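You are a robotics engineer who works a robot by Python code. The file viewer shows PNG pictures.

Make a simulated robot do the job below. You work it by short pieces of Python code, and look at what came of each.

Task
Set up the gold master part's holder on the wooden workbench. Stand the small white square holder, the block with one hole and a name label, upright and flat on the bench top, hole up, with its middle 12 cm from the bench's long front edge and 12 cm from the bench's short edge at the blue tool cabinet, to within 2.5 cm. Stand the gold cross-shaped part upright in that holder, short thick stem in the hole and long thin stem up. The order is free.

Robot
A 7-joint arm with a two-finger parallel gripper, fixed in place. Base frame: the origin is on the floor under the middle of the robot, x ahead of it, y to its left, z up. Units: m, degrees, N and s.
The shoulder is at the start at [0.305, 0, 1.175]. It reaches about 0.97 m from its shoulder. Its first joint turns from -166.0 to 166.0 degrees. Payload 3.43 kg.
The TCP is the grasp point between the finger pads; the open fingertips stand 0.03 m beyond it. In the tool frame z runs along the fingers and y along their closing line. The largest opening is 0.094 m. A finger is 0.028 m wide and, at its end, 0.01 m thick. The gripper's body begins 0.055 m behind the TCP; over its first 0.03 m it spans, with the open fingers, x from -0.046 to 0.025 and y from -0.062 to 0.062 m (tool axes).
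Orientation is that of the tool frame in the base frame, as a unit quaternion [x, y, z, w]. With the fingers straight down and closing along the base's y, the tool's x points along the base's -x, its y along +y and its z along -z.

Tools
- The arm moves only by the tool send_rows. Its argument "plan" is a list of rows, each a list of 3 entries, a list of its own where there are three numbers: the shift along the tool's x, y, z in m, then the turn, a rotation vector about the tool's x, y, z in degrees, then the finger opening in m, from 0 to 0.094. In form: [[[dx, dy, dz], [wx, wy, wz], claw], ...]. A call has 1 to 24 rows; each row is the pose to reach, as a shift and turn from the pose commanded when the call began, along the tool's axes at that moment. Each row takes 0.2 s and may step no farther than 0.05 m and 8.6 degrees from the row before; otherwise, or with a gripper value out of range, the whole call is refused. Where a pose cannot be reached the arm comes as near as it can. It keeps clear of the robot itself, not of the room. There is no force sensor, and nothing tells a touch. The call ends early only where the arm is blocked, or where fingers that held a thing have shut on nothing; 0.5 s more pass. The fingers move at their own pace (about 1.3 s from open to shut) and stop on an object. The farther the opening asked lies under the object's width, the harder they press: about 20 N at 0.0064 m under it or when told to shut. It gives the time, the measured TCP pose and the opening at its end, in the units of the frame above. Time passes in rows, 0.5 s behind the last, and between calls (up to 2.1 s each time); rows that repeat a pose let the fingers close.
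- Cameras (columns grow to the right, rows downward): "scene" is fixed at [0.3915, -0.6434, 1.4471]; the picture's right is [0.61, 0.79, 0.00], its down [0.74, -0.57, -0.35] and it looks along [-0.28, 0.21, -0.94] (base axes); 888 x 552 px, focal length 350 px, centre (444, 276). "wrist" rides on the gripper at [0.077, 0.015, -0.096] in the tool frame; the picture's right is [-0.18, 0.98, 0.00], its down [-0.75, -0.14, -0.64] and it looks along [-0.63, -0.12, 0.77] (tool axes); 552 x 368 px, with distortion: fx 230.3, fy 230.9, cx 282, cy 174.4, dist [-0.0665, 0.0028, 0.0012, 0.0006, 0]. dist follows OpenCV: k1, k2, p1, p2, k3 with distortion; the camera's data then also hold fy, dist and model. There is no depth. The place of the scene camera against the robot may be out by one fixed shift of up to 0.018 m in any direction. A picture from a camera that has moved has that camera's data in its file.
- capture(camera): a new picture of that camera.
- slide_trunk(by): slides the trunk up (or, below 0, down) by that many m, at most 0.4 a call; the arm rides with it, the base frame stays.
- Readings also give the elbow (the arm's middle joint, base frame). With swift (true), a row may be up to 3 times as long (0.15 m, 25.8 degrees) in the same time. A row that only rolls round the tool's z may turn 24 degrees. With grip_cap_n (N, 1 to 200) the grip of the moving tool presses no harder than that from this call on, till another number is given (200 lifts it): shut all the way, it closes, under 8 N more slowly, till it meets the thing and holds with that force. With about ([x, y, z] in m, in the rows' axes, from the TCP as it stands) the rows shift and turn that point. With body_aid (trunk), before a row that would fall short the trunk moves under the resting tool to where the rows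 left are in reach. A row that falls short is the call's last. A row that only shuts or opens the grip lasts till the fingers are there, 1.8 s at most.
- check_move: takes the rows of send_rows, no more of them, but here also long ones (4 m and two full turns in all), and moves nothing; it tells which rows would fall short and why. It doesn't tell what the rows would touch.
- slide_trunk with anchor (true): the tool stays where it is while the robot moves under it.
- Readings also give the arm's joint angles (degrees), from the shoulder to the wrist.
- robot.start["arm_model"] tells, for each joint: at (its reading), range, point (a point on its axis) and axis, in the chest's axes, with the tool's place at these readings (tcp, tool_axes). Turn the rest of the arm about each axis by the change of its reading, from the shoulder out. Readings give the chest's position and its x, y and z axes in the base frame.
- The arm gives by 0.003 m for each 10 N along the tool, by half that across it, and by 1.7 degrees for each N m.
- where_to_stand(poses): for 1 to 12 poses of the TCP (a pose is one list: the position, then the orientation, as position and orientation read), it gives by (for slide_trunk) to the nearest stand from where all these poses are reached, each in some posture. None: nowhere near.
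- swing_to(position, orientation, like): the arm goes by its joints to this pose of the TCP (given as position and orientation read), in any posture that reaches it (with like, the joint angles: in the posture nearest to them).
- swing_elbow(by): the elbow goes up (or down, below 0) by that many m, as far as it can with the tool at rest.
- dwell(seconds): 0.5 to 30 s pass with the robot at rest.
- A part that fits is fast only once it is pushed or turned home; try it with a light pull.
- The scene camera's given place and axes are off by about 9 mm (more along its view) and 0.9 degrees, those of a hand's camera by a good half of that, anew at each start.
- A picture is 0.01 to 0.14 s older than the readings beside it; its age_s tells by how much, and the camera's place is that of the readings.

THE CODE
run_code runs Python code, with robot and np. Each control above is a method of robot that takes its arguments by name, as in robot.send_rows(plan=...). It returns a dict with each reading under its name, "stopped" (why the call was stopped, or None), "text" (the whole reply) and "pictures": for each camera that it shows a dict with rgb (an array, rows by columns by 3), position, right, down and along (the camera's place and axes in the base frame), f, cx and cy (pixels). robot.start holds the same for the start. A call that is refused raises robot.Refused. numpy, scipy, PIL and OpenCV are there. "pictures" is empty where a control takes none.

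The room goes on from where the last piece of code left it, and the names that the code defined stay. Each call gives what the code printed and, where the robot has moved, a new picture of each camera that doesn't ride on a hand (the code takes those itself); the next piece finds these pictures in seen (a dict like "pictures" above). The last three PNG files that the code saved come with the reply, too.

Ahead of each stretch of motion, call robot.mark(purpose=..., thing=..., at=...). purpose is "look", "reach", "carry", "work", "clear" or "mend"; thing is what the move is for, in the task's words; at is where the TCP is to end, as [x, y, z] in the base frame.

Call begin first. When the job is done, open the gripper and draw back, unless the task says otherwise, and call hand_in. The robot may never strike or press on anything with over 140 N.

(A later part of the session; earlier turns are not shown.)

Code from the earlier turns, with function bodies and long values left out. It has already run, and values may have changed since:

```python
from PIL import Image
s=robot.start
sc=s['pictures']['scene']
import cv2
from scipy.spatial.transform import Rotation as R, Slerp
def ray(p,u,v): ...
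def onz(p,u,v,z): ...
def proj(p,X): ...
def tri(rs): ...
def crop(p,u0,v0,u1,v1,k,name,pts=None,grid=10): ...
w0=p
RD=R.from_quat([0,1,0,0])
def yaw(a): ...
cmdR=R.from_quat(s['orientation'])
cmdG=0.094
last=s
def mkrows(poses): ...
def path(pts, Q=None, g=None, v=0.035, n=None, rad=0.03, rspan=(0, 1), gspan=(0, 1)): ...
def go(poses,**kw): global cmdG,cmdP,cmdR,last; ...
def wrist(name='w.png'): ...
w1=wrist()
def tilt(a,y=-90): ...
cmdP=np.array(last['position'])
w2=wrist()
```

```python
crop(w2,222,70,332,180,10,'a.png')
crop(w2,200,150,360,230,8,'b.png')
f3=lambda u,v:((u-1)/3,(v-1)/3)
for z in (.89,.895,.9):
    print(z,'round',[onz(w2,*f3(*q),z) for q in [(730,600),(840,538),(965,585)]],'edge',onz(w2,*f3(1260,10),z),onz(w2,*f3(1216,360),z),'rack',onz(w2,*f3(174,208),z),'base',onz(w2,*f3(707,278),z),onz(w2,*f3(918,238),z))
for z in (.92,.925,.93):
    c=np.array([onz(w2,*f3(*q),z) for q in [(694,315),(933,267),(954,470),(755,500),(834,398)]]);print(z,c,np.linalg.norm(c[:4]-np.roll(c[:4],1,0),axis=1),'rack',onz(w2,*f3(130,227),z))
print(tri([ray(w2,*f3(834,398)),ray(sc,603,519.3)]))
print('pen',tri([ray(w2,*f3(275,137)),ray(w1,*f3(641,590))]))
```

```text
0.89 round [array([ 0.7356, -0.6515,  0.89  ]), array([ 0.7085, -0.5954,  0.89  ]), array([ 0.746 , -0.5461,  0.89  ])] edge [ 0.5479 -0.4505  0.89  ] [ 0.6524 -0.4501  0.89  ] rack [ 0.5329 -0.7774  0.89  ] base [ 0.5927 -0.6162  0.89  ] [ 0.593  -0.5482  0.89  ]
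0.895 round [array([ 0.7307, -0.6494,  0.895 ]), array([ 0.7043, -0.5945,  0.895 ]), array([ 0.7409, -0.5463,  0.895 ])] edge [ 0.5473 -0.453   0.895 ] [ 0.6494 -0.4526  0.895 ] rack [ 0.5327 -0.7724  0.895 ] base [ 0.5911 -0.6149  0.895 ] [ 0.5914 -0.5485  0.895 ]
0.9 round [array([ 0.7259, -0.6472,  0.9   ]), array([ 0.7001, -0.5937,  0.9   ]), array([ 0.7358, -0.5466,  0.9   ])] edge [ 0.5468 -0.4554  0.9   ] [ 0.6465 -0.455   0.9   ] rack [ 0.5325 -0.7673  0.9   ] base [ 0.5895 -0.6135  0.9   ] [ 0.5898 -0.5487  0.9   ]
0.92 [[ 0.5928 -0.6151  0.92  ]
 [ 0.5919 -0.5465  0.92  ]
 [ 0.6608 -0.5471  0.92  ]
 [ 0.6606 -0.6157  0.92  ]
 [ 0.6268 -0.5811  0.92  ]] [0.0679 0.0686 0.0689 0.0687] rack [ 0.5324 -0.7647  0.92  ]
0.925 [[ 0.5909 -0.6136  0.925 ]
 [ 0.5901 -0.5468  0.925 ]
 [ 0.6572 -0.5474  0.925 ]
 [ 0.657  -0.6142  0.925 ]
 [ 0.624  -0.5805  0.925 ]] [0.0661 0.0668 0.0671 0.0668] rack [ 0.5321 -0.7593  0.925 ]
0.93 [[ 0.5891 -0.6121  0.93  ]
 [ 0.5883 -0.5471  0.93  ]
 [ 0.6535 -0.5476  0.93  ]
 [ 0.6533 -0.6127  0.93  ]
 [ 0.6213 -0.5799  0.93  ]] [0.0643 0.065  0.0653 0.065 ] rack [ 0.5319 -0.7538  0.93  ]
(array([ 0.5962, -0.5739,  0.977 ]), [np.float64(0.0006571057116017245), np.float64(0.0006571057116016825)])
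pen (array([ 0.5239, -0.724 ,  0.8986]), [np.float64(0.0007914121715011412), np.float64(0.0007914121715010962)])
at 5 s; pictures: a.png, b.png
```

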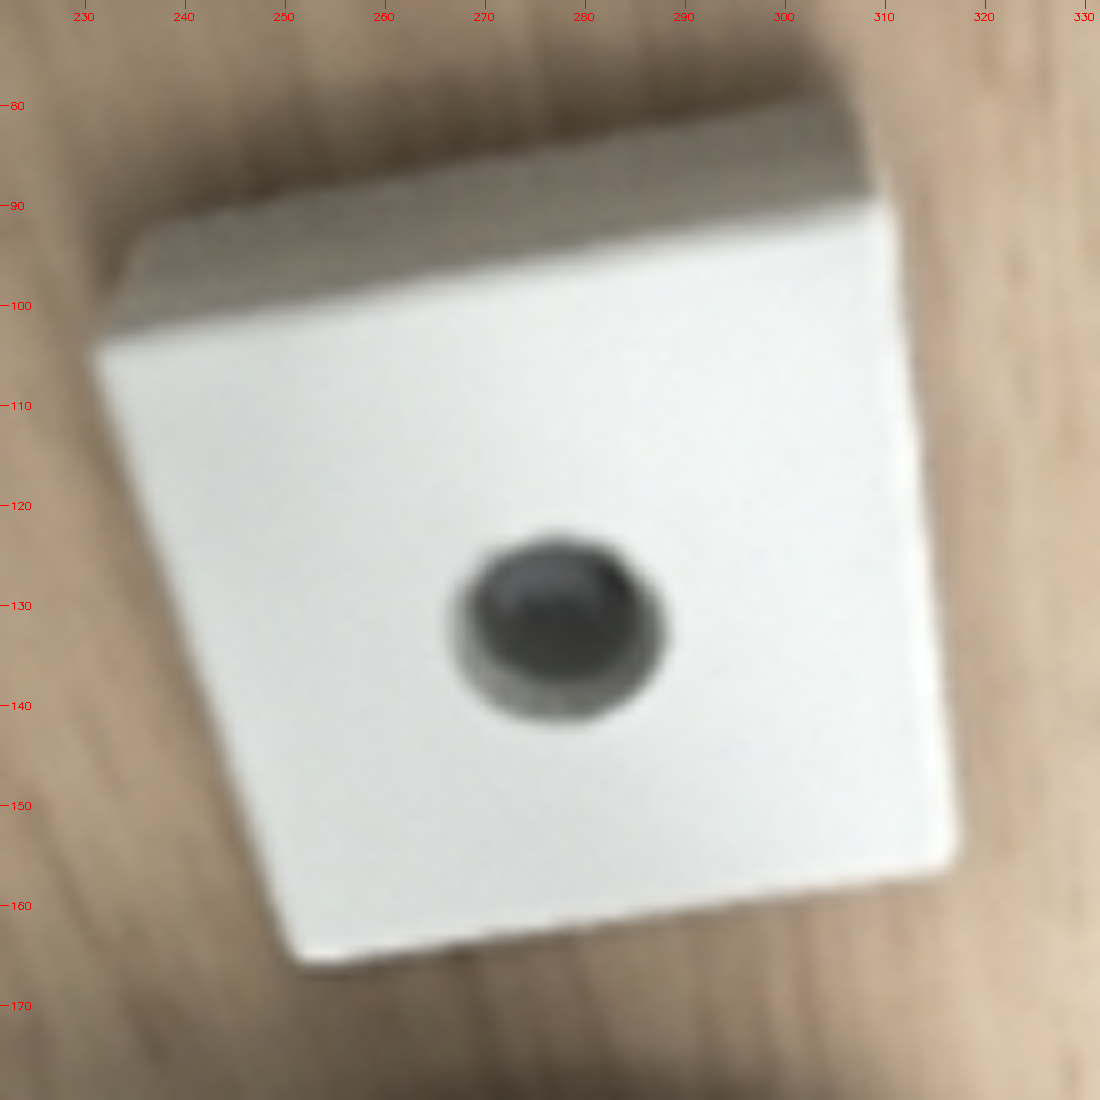

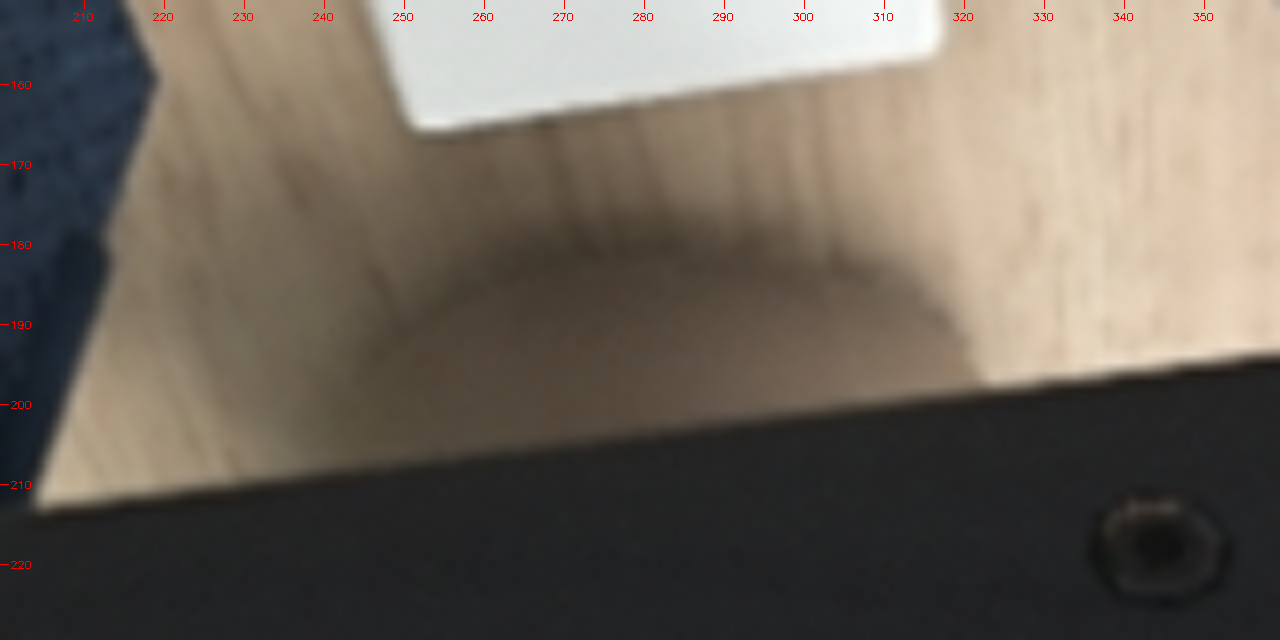

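```python
def tool(r): return np.array(r['position']),R.from_quat(r['orientation'])
P,Q=tool(last)
tips=np.array([[x,y,z] for y in(-.047,.047) for x in (.014,-.014) for z in (.03,0,-.03)])
pp=proj(w2,P+Q.apply(tips))
crop(w2,160,115,240,225,10,'a.png',pp)
crop(w2,340,88,430,198,10,'b.png',pp)
P0,Q0=tool(s)
crop(sc,260,70,400,190,8,'c.png',proj(sc,P0+Q0.apply(tips)))
```

```text
at 5 s; pictures: a.png, b.png, c.png
```

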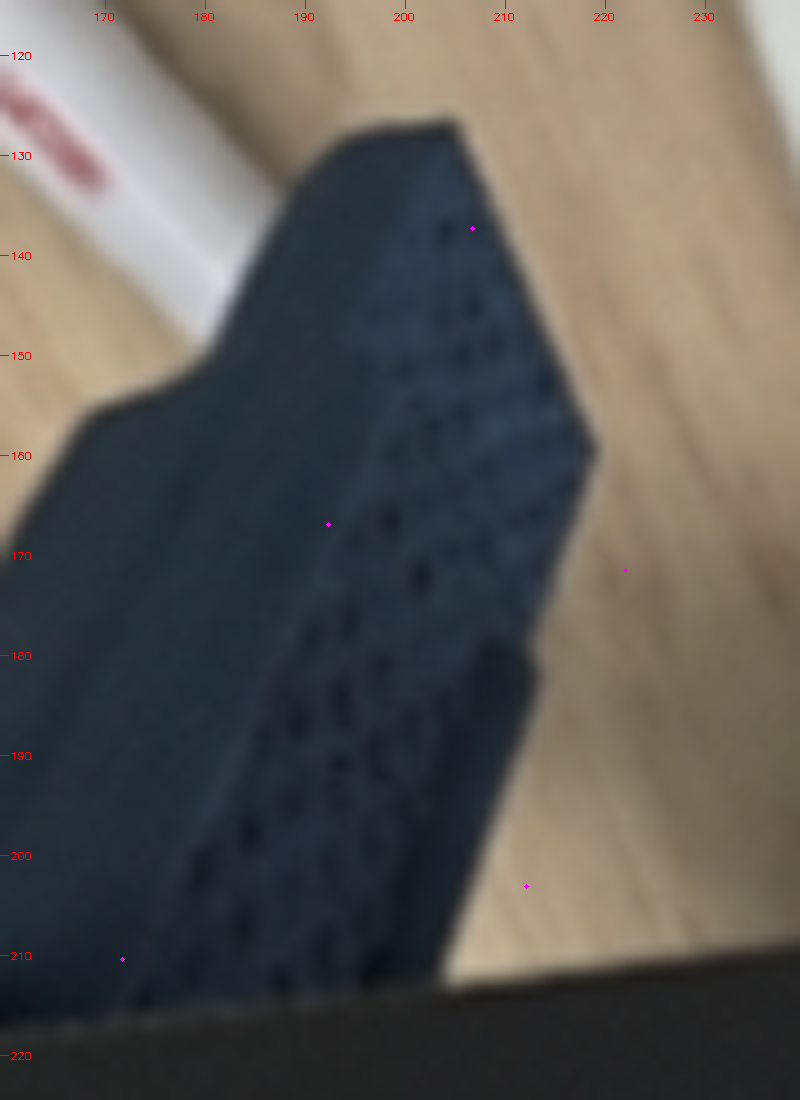

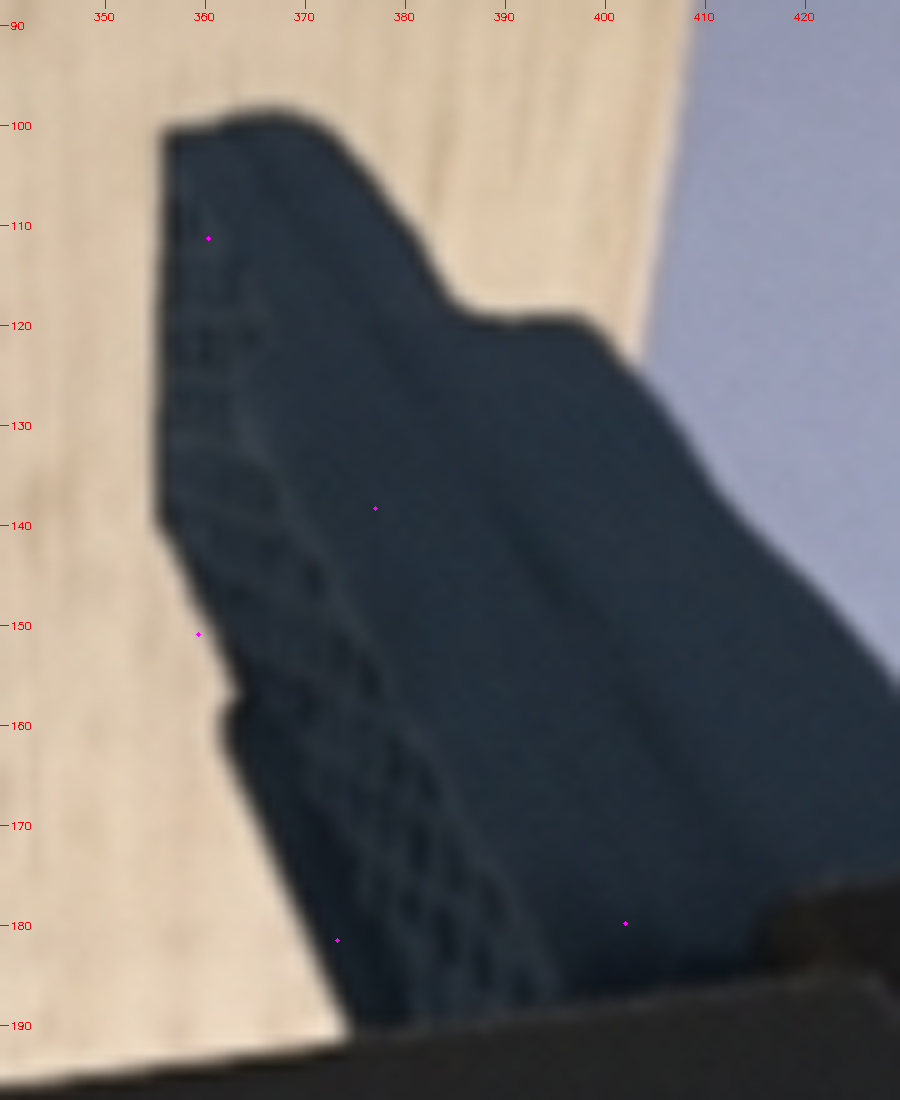

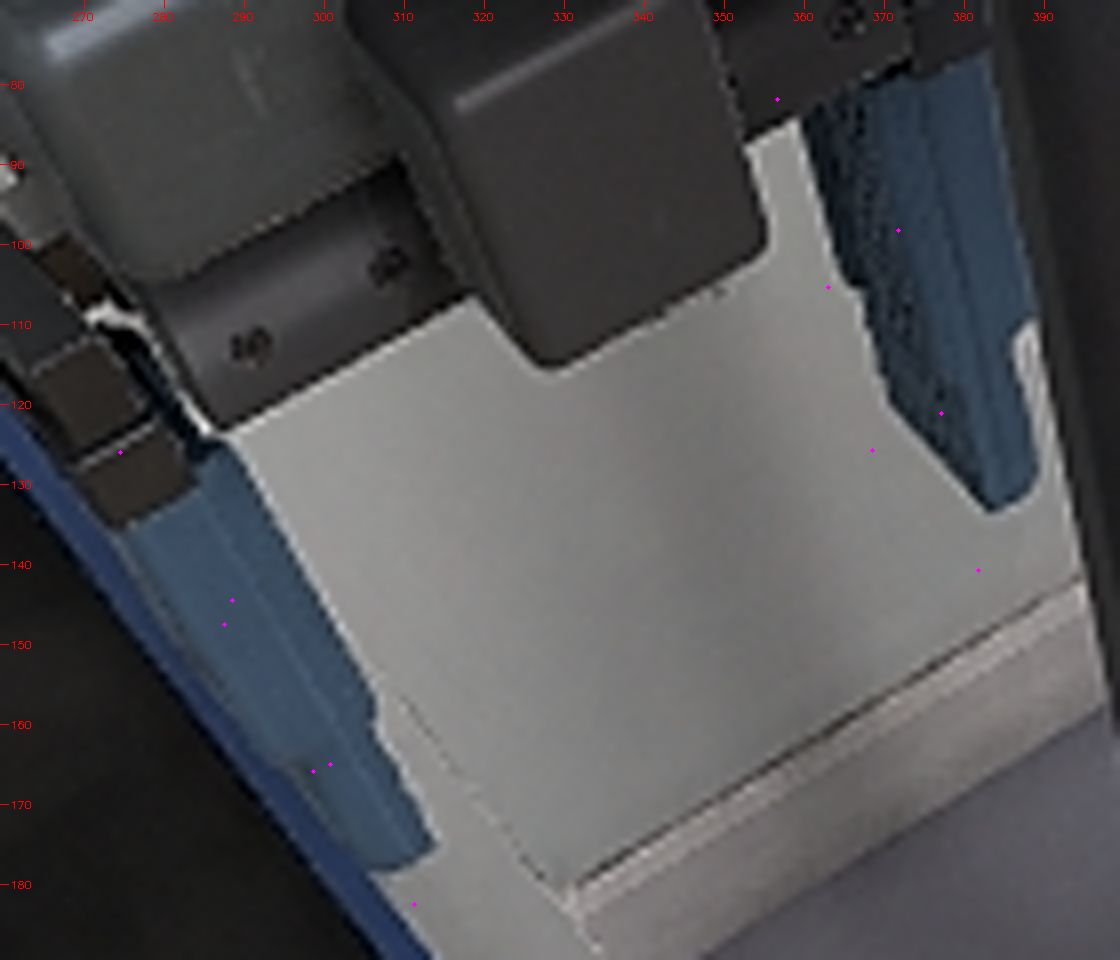

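```python
from scipy.optimize import least_squares
def adj(p,x):
    M=np.stack([p['right'],p['down'],p['along']],1); U,_,Vt=np.linalg.svd(M); M=U@Vt
    q=dict(p); q['position']=np.array(p['position'])+M@x[:3]
    M2=M@R.from_rotvec(x[3:6]).as_matrix(); q['right'],q['down'],q['along']=M2.T
    return q
S2=seen['scene']
def avg(cam,n=6):
    ps=[robot.capture(camera=cam)['pictures'][cam] for _ in range(n)]
    q=dict(ps[-1]); q['rgb']=np.round(np.mean([a['rgb'] for a in ps],0)).astype(np.uint8); return q
w2=avg('wrist')
def ortho(p,z,x0=.28,x1=.75,y0=-.95,y1=-.43,st=.001):
    xs=np.arange(x0,x1,st); ys=np.arange(y1,y0,-st)
    X,Y=np.meshgrid(xs,ys); W=np.stack([X.ravel(),Y.ravel(),np.full(X.size,z)],1)
    uv=proj(p,W); rel=W-p['position']; cs=(rel@p['along'])/np.linalg.norm(rel,axis=1)
    uv[cs<.5]=-10
    uv=uv.reshape(*X.shape,2).astype(np.float32)
    return cv2.remap(p['rgb'],uv[...,0],uv[...,1],cv2.INTER_CUBIC)
P2,Q2=tool(last)
tipT=np.array([[.014,-.047,.03],[-.014,-.047,.03],[.014,.047,.03],[-.014,.047,.03]])
tipW=np.array([(205.2,126.3),(219.5,159.5),(355.7,100.3),(355.0,139.3)])
tipS=np.array([(314.3,175.3),(371,120),(383,134)])
cams={'s':sc,'w0':w0,'w1':w1,'w2':w2}
feats=[('b',{'s':(503,277),'w0':(364,153.7),'w1':(387.8,4.2)}),
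 ('f',{'s':(354,528),'w1':(108.5,207)}),('r',{'s':(344,466),'w1':(112,133.5)}),('r',{'s':(354,426),'w1':(120.5,103)}),('r',{'s':(268,494),'w1':(41,125)}),
 ('h',{'s':(603,519.3),'w2':(277.5,132.3)}),('h',{'s':(601.5,475.5),'w2':(310.8,89.3)}),('h',{'s':(564,513.5),'w2':(230.5,104.3)}),('h',{'s':(641.5,524.5),'w2':(317.8,156.3)})]
def res(x):
    C={k:adj(v,x[:6] if k[0]=='s' else x[6:12]) for k,v in cams.items()}
    r=list(x[:3]/.012)+list(x[3:6]/.012)+list(x[6:9]/.004)+list(x[9:12]/.007)
    r+=list(((proj(C['w2'],P2+Q2.apply(tipT))-tipW)/1.0).ravel())
    r+=list(((proj(C['s'],P0+Q0.apply(tipT[1:]))-tipS)/1.5).ravel())
    for t,o in feats:
        if t=='f': X=tri([ray(C[k],*u) for k,u in o.items()])[0]
        else: X=np.mean([onz(C[k],*u,x[12+'brh'.index(t)]) for k,u in o.items()],0)
        for k,u in o.items(): r+=list((proj(C[k],X)[0]-u)/.8)
    return np.array(r)
sol=least_squares(res,np.r_[np.zeros(12),.892,.922,.922],x_scale=.001,loss='soft_l1'); x=sol.x
print(x,np.sqrt(np.diag(np.linalg.inv(sol.jac.T@sol.jac))),np.round(sol.fun,1))
O={k:ortho(adj(v,x[:6] if k=='s' else x[6:12]),x[12]) for k,v in cams.items()}
Image.fromarray(np.vstack([np.hstack([O['s'],O['w0']]),np.hstack([O['w1'],O['w2']])])).save('a.png')
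```

```text
[-0.0004  0.0141 -0.0107  0.0021 -0.0012  0.0104  0.002   0.0072 -0.0028
 -0.0031  0.0001 -0.0014  0.8975  0.9208  0.9276] [0.0038 0.0042 0.0019 0.0078 0.0078 0.0028 0.0009 0.0011 0.001  0.007
 0.0047 0.0048 0.0036 0.0033 0.0041] [-0.   1.2 -0.9  0.2 -0.1  0.9  0.5  1.8 -0.7 -0.4  0.  -0.2 -0.  -0.4
  0.8  1.1 -0.3 -0.5 -0.1  0.5  0.3 -0.3 -0.8 -0.2 -0.1  0.   0.7  0.2
 -0.2  0.1 -0.2 -1.2  0.5  0.1 -0.5 -0.1 -0.1  0.5  0.1 -0.3 -0.5 -0.6
  0.6  0.8  0.2 -0.  -0.2 -0.1 -0.2 -0.1  0.2  0.3 -0.1  0.1  0.2 -0.1
  0.1  0.1 -0.  -0.1 -0.  -0.1 -0.1  0.1]
at 5 s; pictures: a.png
```

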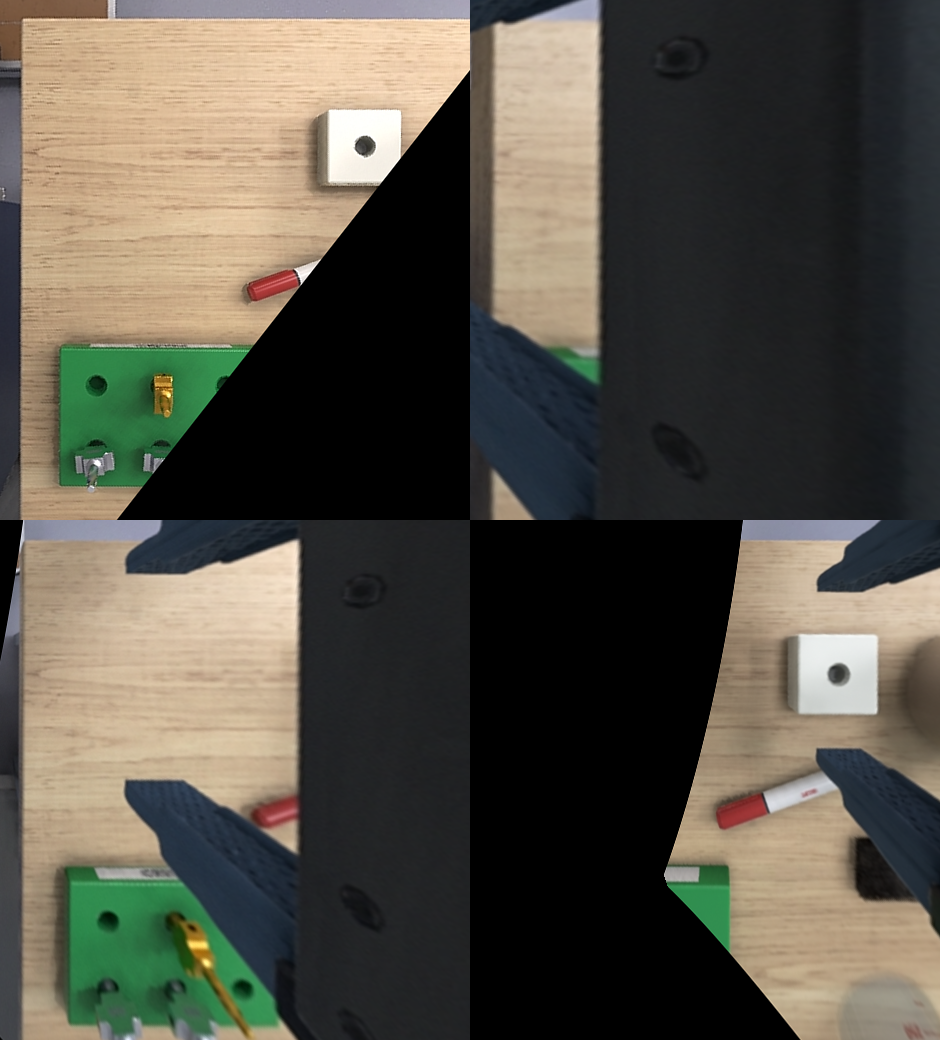

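```python
XS,XW=x[:6].copy(),x[6:12].copy()
c=np.array([onz(adj(w2,XW),*q,.928) for q in [(230.5,104.3),(310.8,89.3),(317.8,156.3),(251,166.5),(277.5,132.3)]]);print(c,np.linalg.norm(c[:4]-np.roll(c[:4],1,0),axis=1))
print('corner',onz(adj(w1,XW),387.8,4.2,.898),onz(adj(sc,XS),503,277,.898))
H0=c[4]
QH=R.from_euler('y',-18,degrees=True)*RD; print(QH.as_matrix().T)
G=np.array([H0[0]-.007,H0[1]-.001,.941])
robot.mark(purpose='reach',thing='white square holder',at=list(map(float,G)))
go(path([G+[-.016,0,.045],G],QH,v=.02,n=8,rspan=(0,.75)))
w3=wrist(); T3=tool(last)
```

```text
[[ 0.5967 -0.6141  0.928 ]
 [ 0.5967 -0.5454  0.928 ]
 [ 0.6648 -0.5458  0.928 ]
 [ 0.6649 -0.6147  0.928 ]
 [ 0.6309 -0.58    0.928 ]] [0.0682 0.0687 0.0681 0.0689]
corner [ 0.3042 -0.4497  0.898 ] [ 0.3026 -0.4505  0.898 ]
[[-0.9511  0.     -0.309 ]
 [ 0.      1.      0.    ]
 [ 0.309   0.     -0.9511]]
time: 7.1
position: [0.6182, -0.5816, 0.9605]
orientation: [0.0, 0.989, 0.023, 0.149]
opening: 0.0941
joint angles: [31.4, 96.0, 101.1, 77.4, 97.2, 88.5, 70.9]
elbow: [0.6269, -0.2457, 1.2077]
joints allow a turn about the tool's z of: [100.0, -260.0]
trunk travel left (down, up): [-0.29, 0.2]
chest position: [0.3045, -0.0004, 1.1743]
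chest axes: [[1.0, -0.0002, -0.0004], [0.0002, 1.0, -0.0002], [0.0004, 0.0002, 1.0]]
err [-0.0057 -0.0006  0.0195] [2.6023 0.8647 0.4122]
at 7 s; pictures: scene, w.png
```

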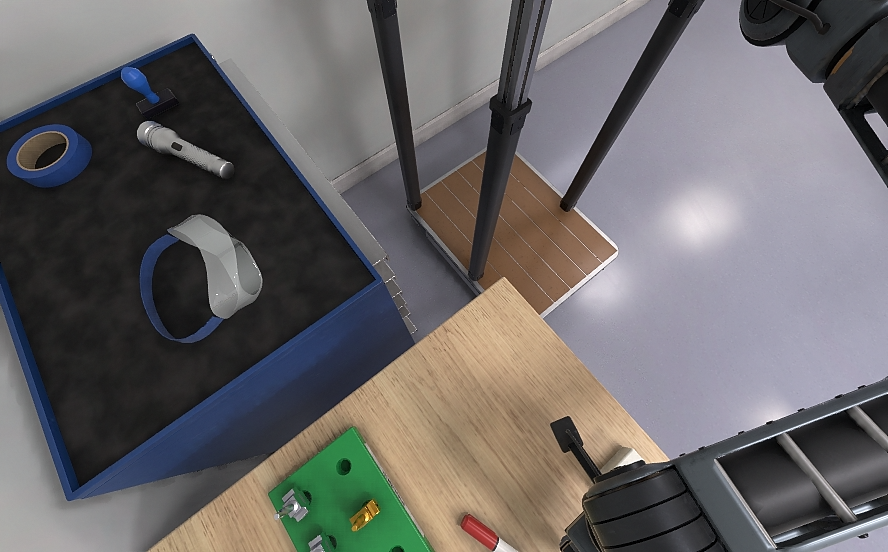

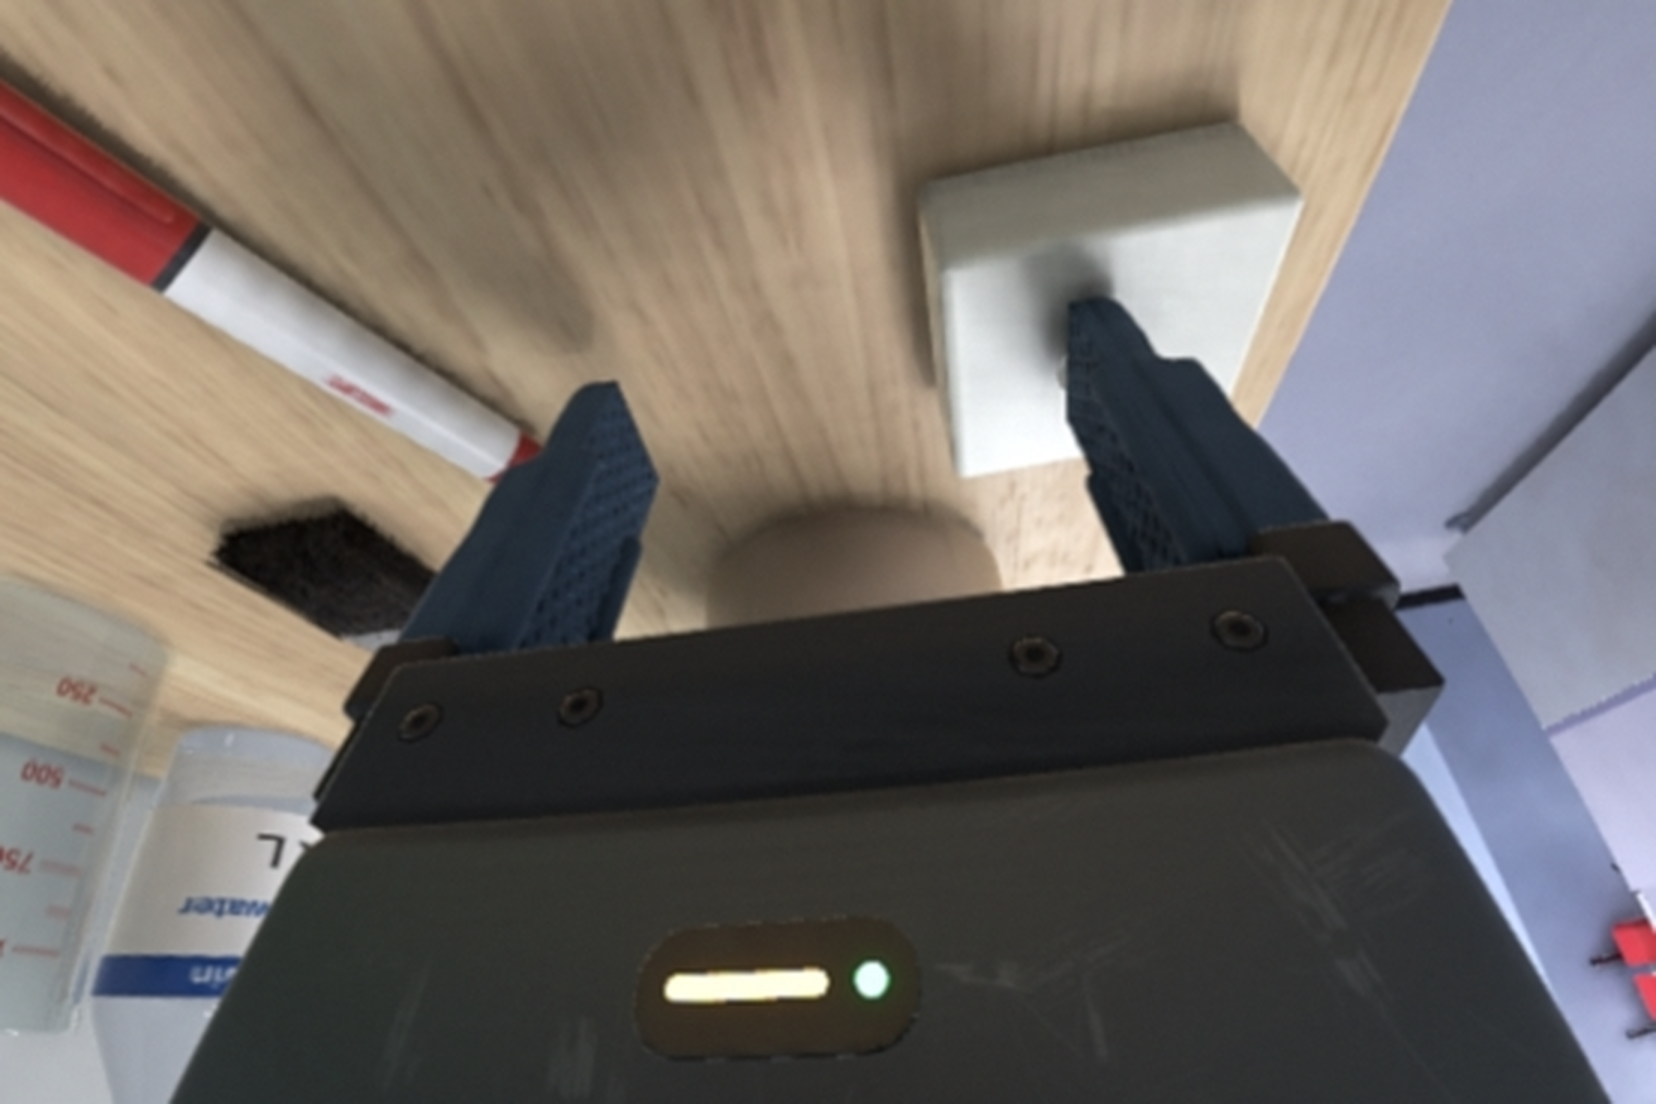

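```python
c=np.array([onz(adj(w3,XW),*f3(*q),.929) for q in [(941,270),(1303,195),(960,478)]]);print(c,np.linalg.norm(c[1:]-c[0],axis=1))
H1=(c[1]+c[2])/2; print(H1)
A=np.array([H1[0]-.012,H1[1],.985])
assert np.linalg.norm(A-G)<.1
robot.mark(purpose='mend',thing='white square holder',at=list(map(float,A)))
go(path([[G[0]-.004,G[1],.985],A],QH,v=.02,rad=.015))
w4=wrist(); T4=tool(last)
```

```text
[[ 0.6009 -0.5552  0.929 ]
 [ 0.599  -0.4886  0.929 ]
 [ 0.6674 -0.554   0.929 ]] [0.0667 0.0664]
[ 0.6332 -0.5213  0.929 ]
time: 9.0
position: [0.6211, -0.5189, 0.9841]
orientation: [0.0, 0.988, -0.001, 0.155]
opening: 0.0941
joint angles: [20.9, 98.8, 98.4, 94.2, 98.2, 88.4, 64.8]
elbow: [0.6636, -0.1754, 1.2288]
joints allow a turn about the tool's z of: [100.0, -240.0]
trunk travel left (down, up): [-0.29, 0.2]
chest position: [0.3057, -0.0008, 1.1734]
chest axes: [[1.0, -0.0001, -0.0015], [0.0001, 1.0, 0.0006], [0.0015, -0.0006, 1.0]]
err [-0.0001  0.0024 -0.0009] [-0.1132  0.1679 -0.0179]
at 9 s; pictures: scene, w.png
```

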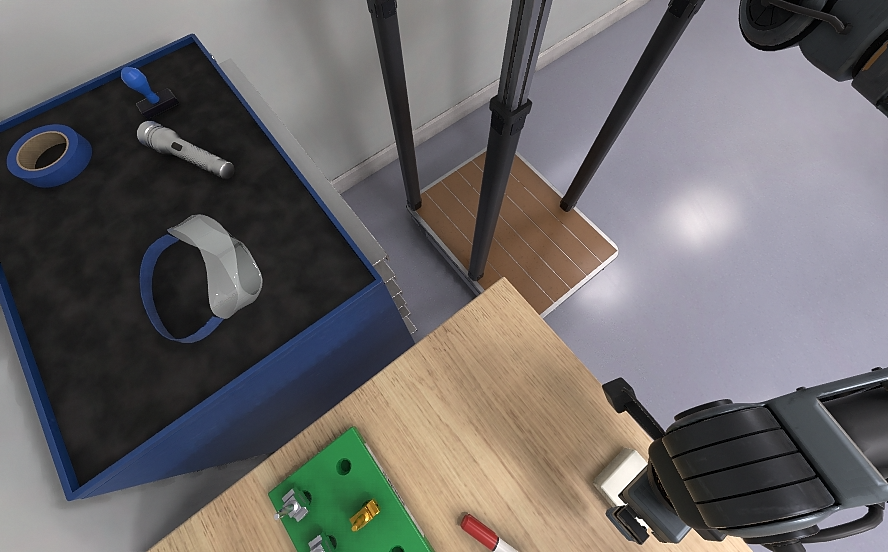

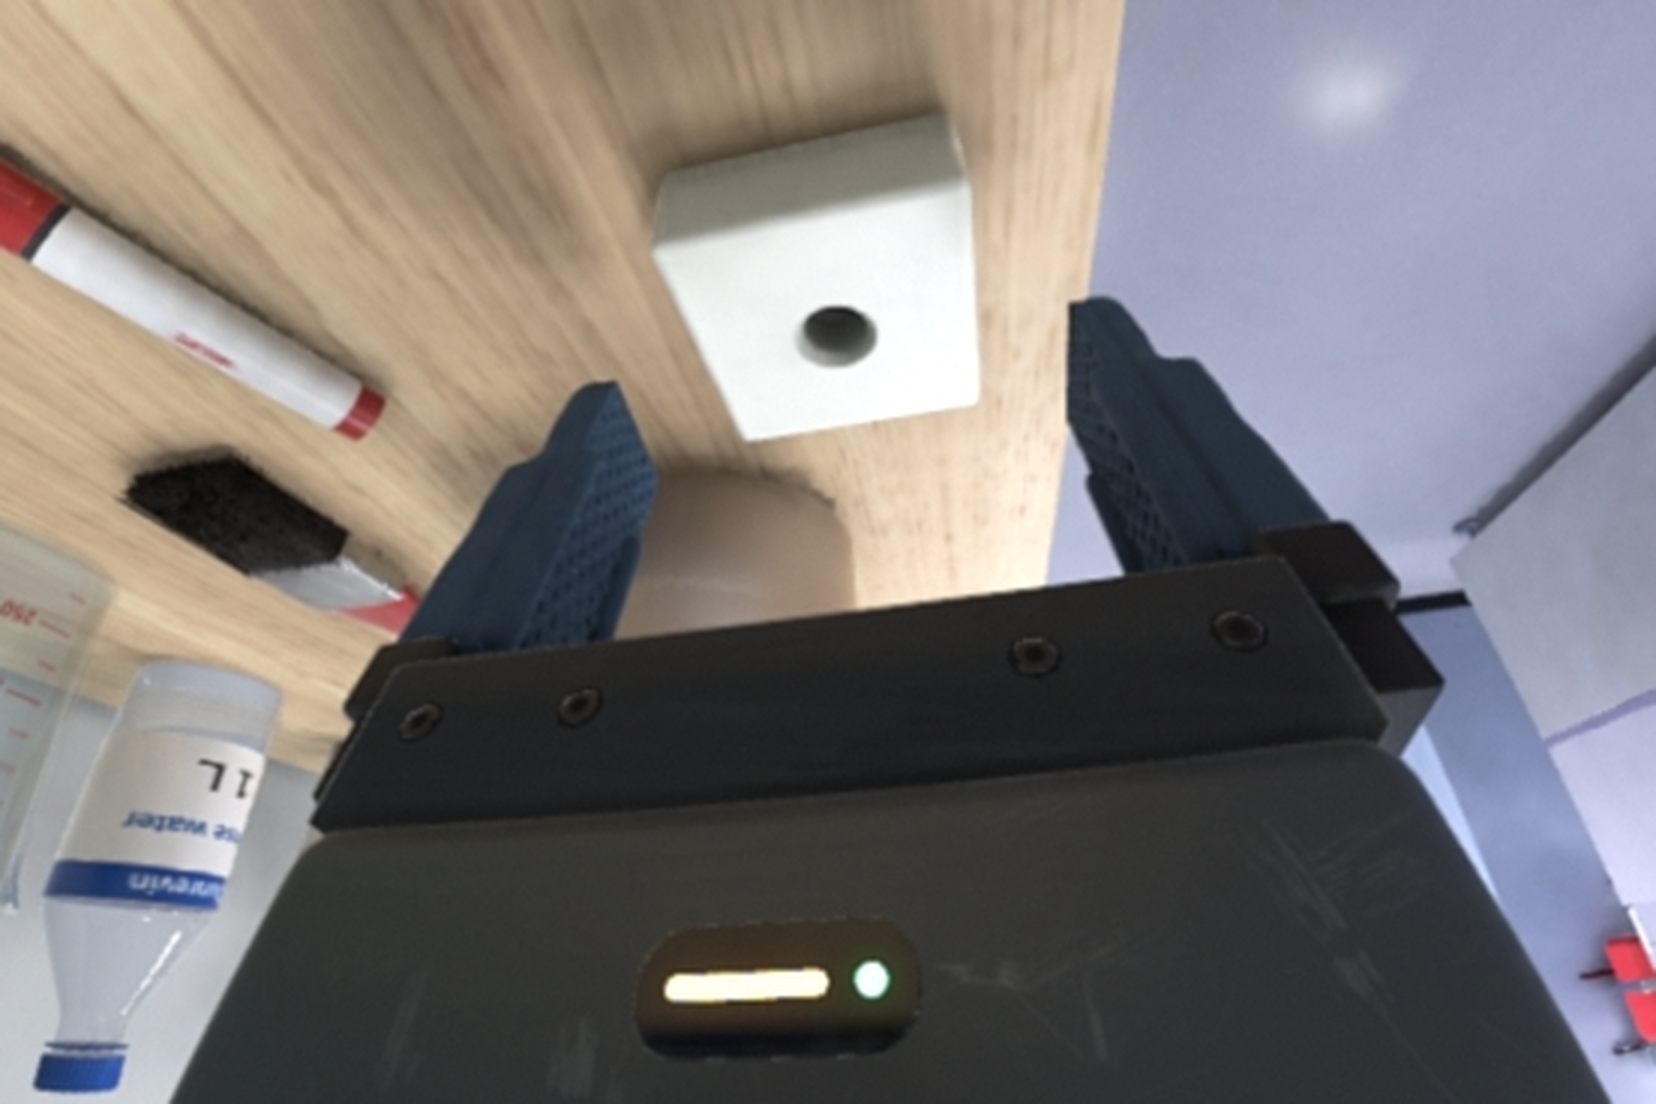

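```python
c=np.array([onz(adj(w4,XW),*f3(*q),.929) for q in [(652,247),(969,176),(980,403),(745,441),(837,335)]]);print(c,np.linalg.norm(c[:4]-np.roll(c[:4],1,0),axis=1))
H1=c[:4].mean(0); print(H1)
cmdP=np.array(last['position'])
G=np.array([H1[0]-.007,H1[1],.941])
robot.mark(purpose='reach',thing='white square holder',at=list(map(float,G)))
go(path([G],QH,v=.016))
w5=wrist(); T5=tool(last)
```

```text
[[ 0.6034 -0.5546  0.929 ]
 [ 0.6014 -0.4869  0.929 ]
 [ 0.6703 -0.486   0.929 ]
 [ 0.6708 -0.5545  0.929 ]
 [ 0.637  -0.5206  0.929 ]] [0.0674 0.0677 0.0689 0.0684]
[ 0.6365 -0.5205  0.929 ]
time: 10.4
position: [0.6298, -0.5229, 0.9408]
orientation: [0.0, 0.988, 0.0, 0.155]
opening: 0.0941
joint angles: [21.5, 95.6, 101.5, 92.2, 101.3, 85.6, 65.1]
elbow: [0.6643, -0.1832, 1.2066]
joints allow a turn about the tool's z of: [100.0, -250.0]
trunk travel left (down, up): [-0.29, 0.2]
chest position: [0.3057, -0.0009, 1.1734]
chest axes: [[1.0, 0.0, -0.0015], [0.0, 1.0, 0.0007], [0.0015, -0.0007, 1.0]]
err [ 0.0003 -0.0024 -0.0002] [0.     0.1679 0.    ]
at 10 s; pictures: scene, w.png
```

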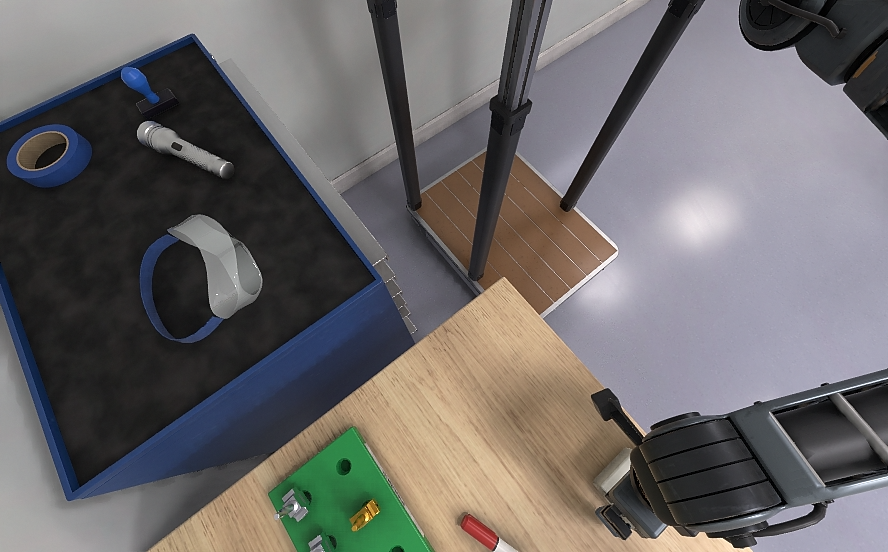

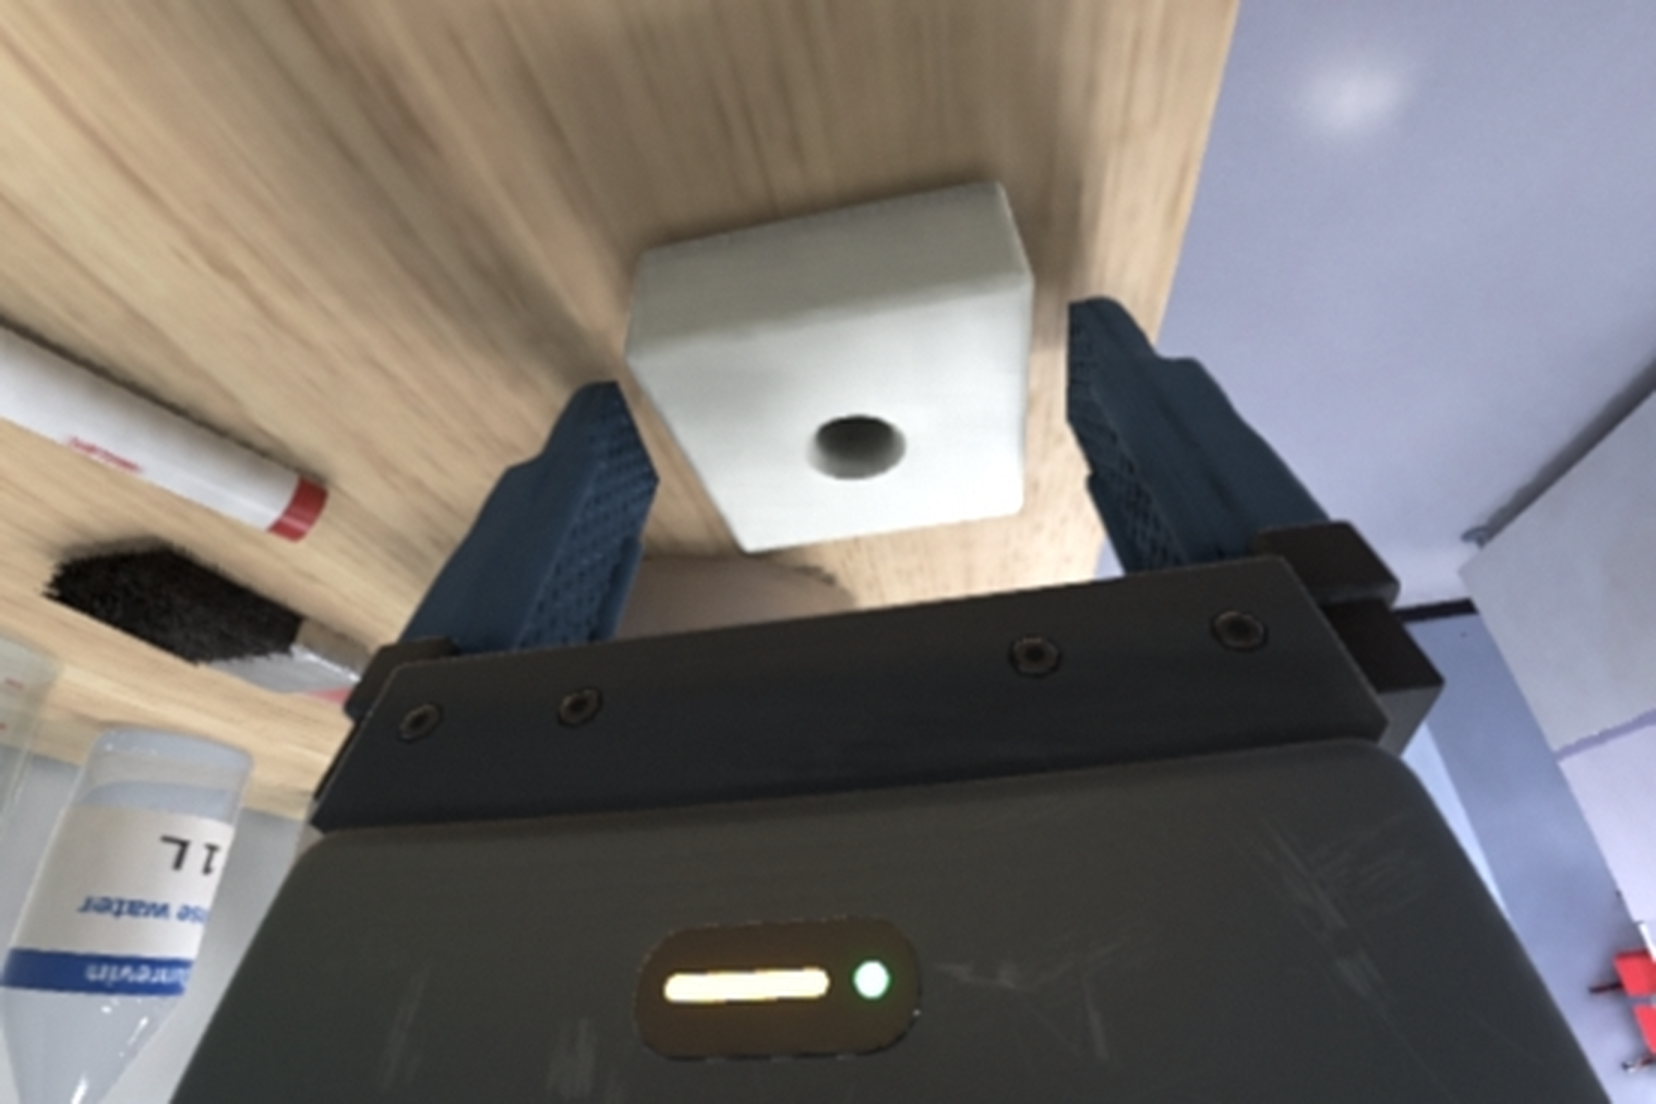

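```python
cmdP=cmdP+np.array([0.0001,-.0024,0])
go([(cmdP,cmdR,.055)])
w6=wrist(); T6=tool(last)
```

```text
time: 11.4
position: [0.63, -0.5229, 0.941]
orientation: [0.0, 0.988, 0.0, 0.154]
opening: 0.0698
joint angles: [21.5, 95.6, 101.4, 92.1, 101.2, 85.6, 65.2]
elbow: [0.6643, -0.1832, 1.2066]
joints allow a turn about the tool's z of: [100.0, -250.0]
trunk travel left (down, up): [-0.29, 0.2]
chest position: [0.3057, -0.0009, 1.1734]
chest axes: [[1.0, 0.0, -0.0015], [0.0, 1.0, 0.0007], [0.0015, -0.0007, 1.0]]
err [0.0004 0.     0.    ] [0.     0.2811 0.    ]
at 11 s; pictures: scene, w.png
```

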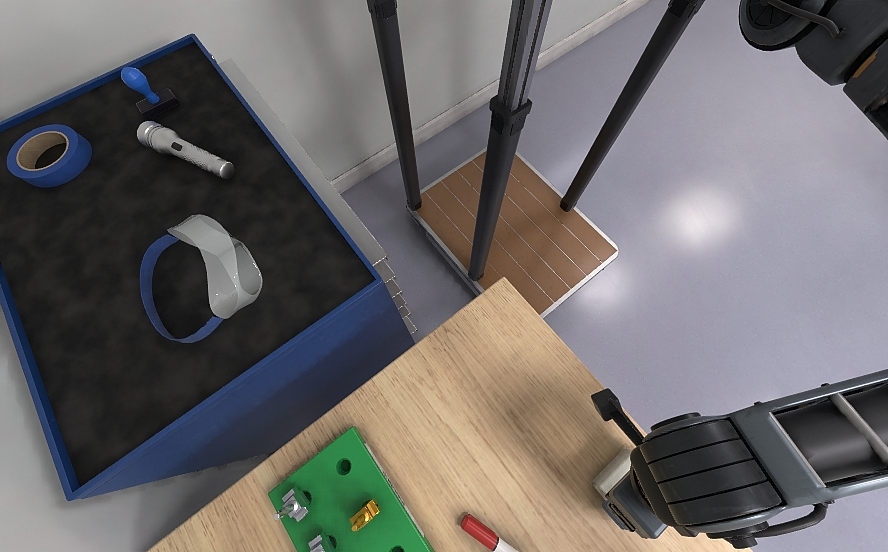

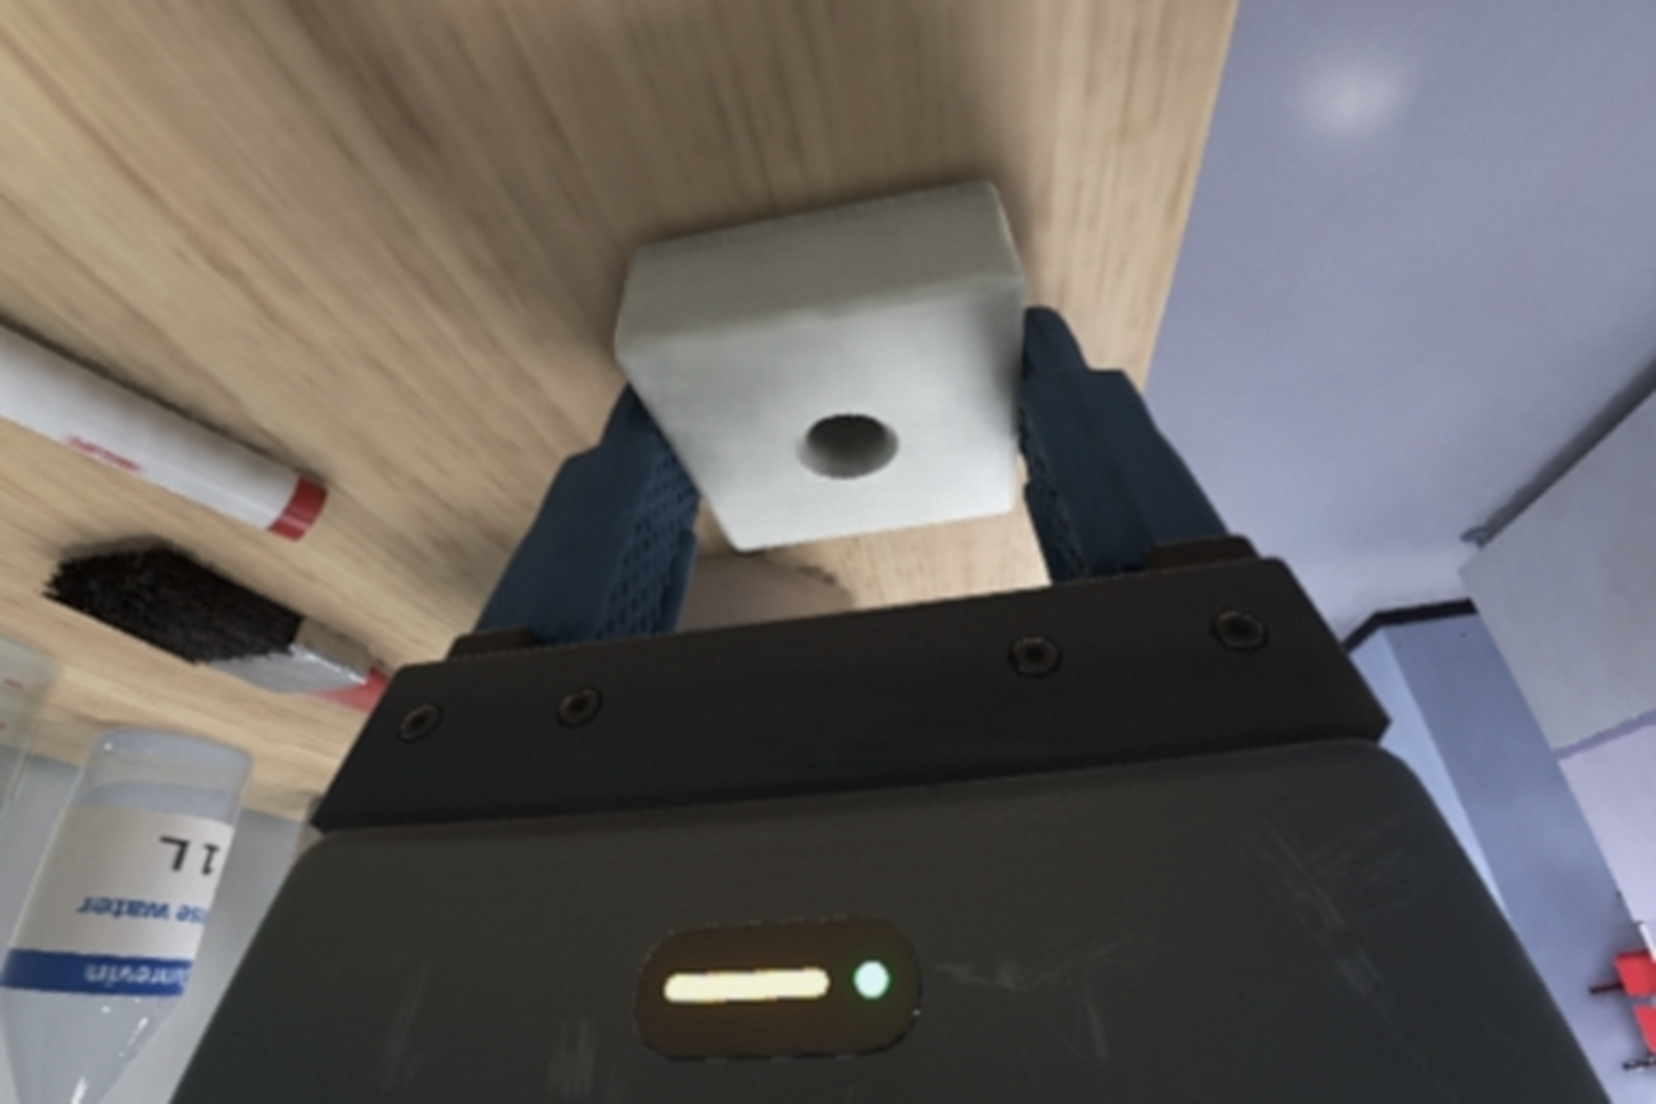

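```python
D=np.array([.415,-.570,.9405])
pl=path([cmdP+[-.005,0,.04],D+[0,0,.04],D],v=.03,rad=.03)
print(robot.check_move(plan=mkrows(pl))['text'])
robot.mark(purpose='carry',thing='white square holder',at=list(map(float,D)))
go(pl)
w7=wrist(); T7=tool(last)
```

```text
every row is in reach
time: 14.7
position: [0.4173, -0.5715, 0.9408]
orientation: [0.0, 0.988, 0.0, 0.155]
opening: 0.0698
joint angles: [41.9, 94.9, 100.4, 94.9, 98.3, 92.2, 43.2]
elbow: [0.5797, -0.2968, 1.2024]
joints allow a turn about the tool's z of: [130.0, -220.0]
trunk travel left (down, up): [-0.29, 0.2]
chest position: [0.3054, -0.0011, 1.1732]
chest axes: [[1.0, -0.0001, -0.0013], [0.0001, 1.0, 0.0009], [0.0013, -0.0009, 1.0]]
err [ 0.0023 -0.0015  0.0003] [0.     0.1679 0.    ]
at 15 s; pictures: scene, w.png
```

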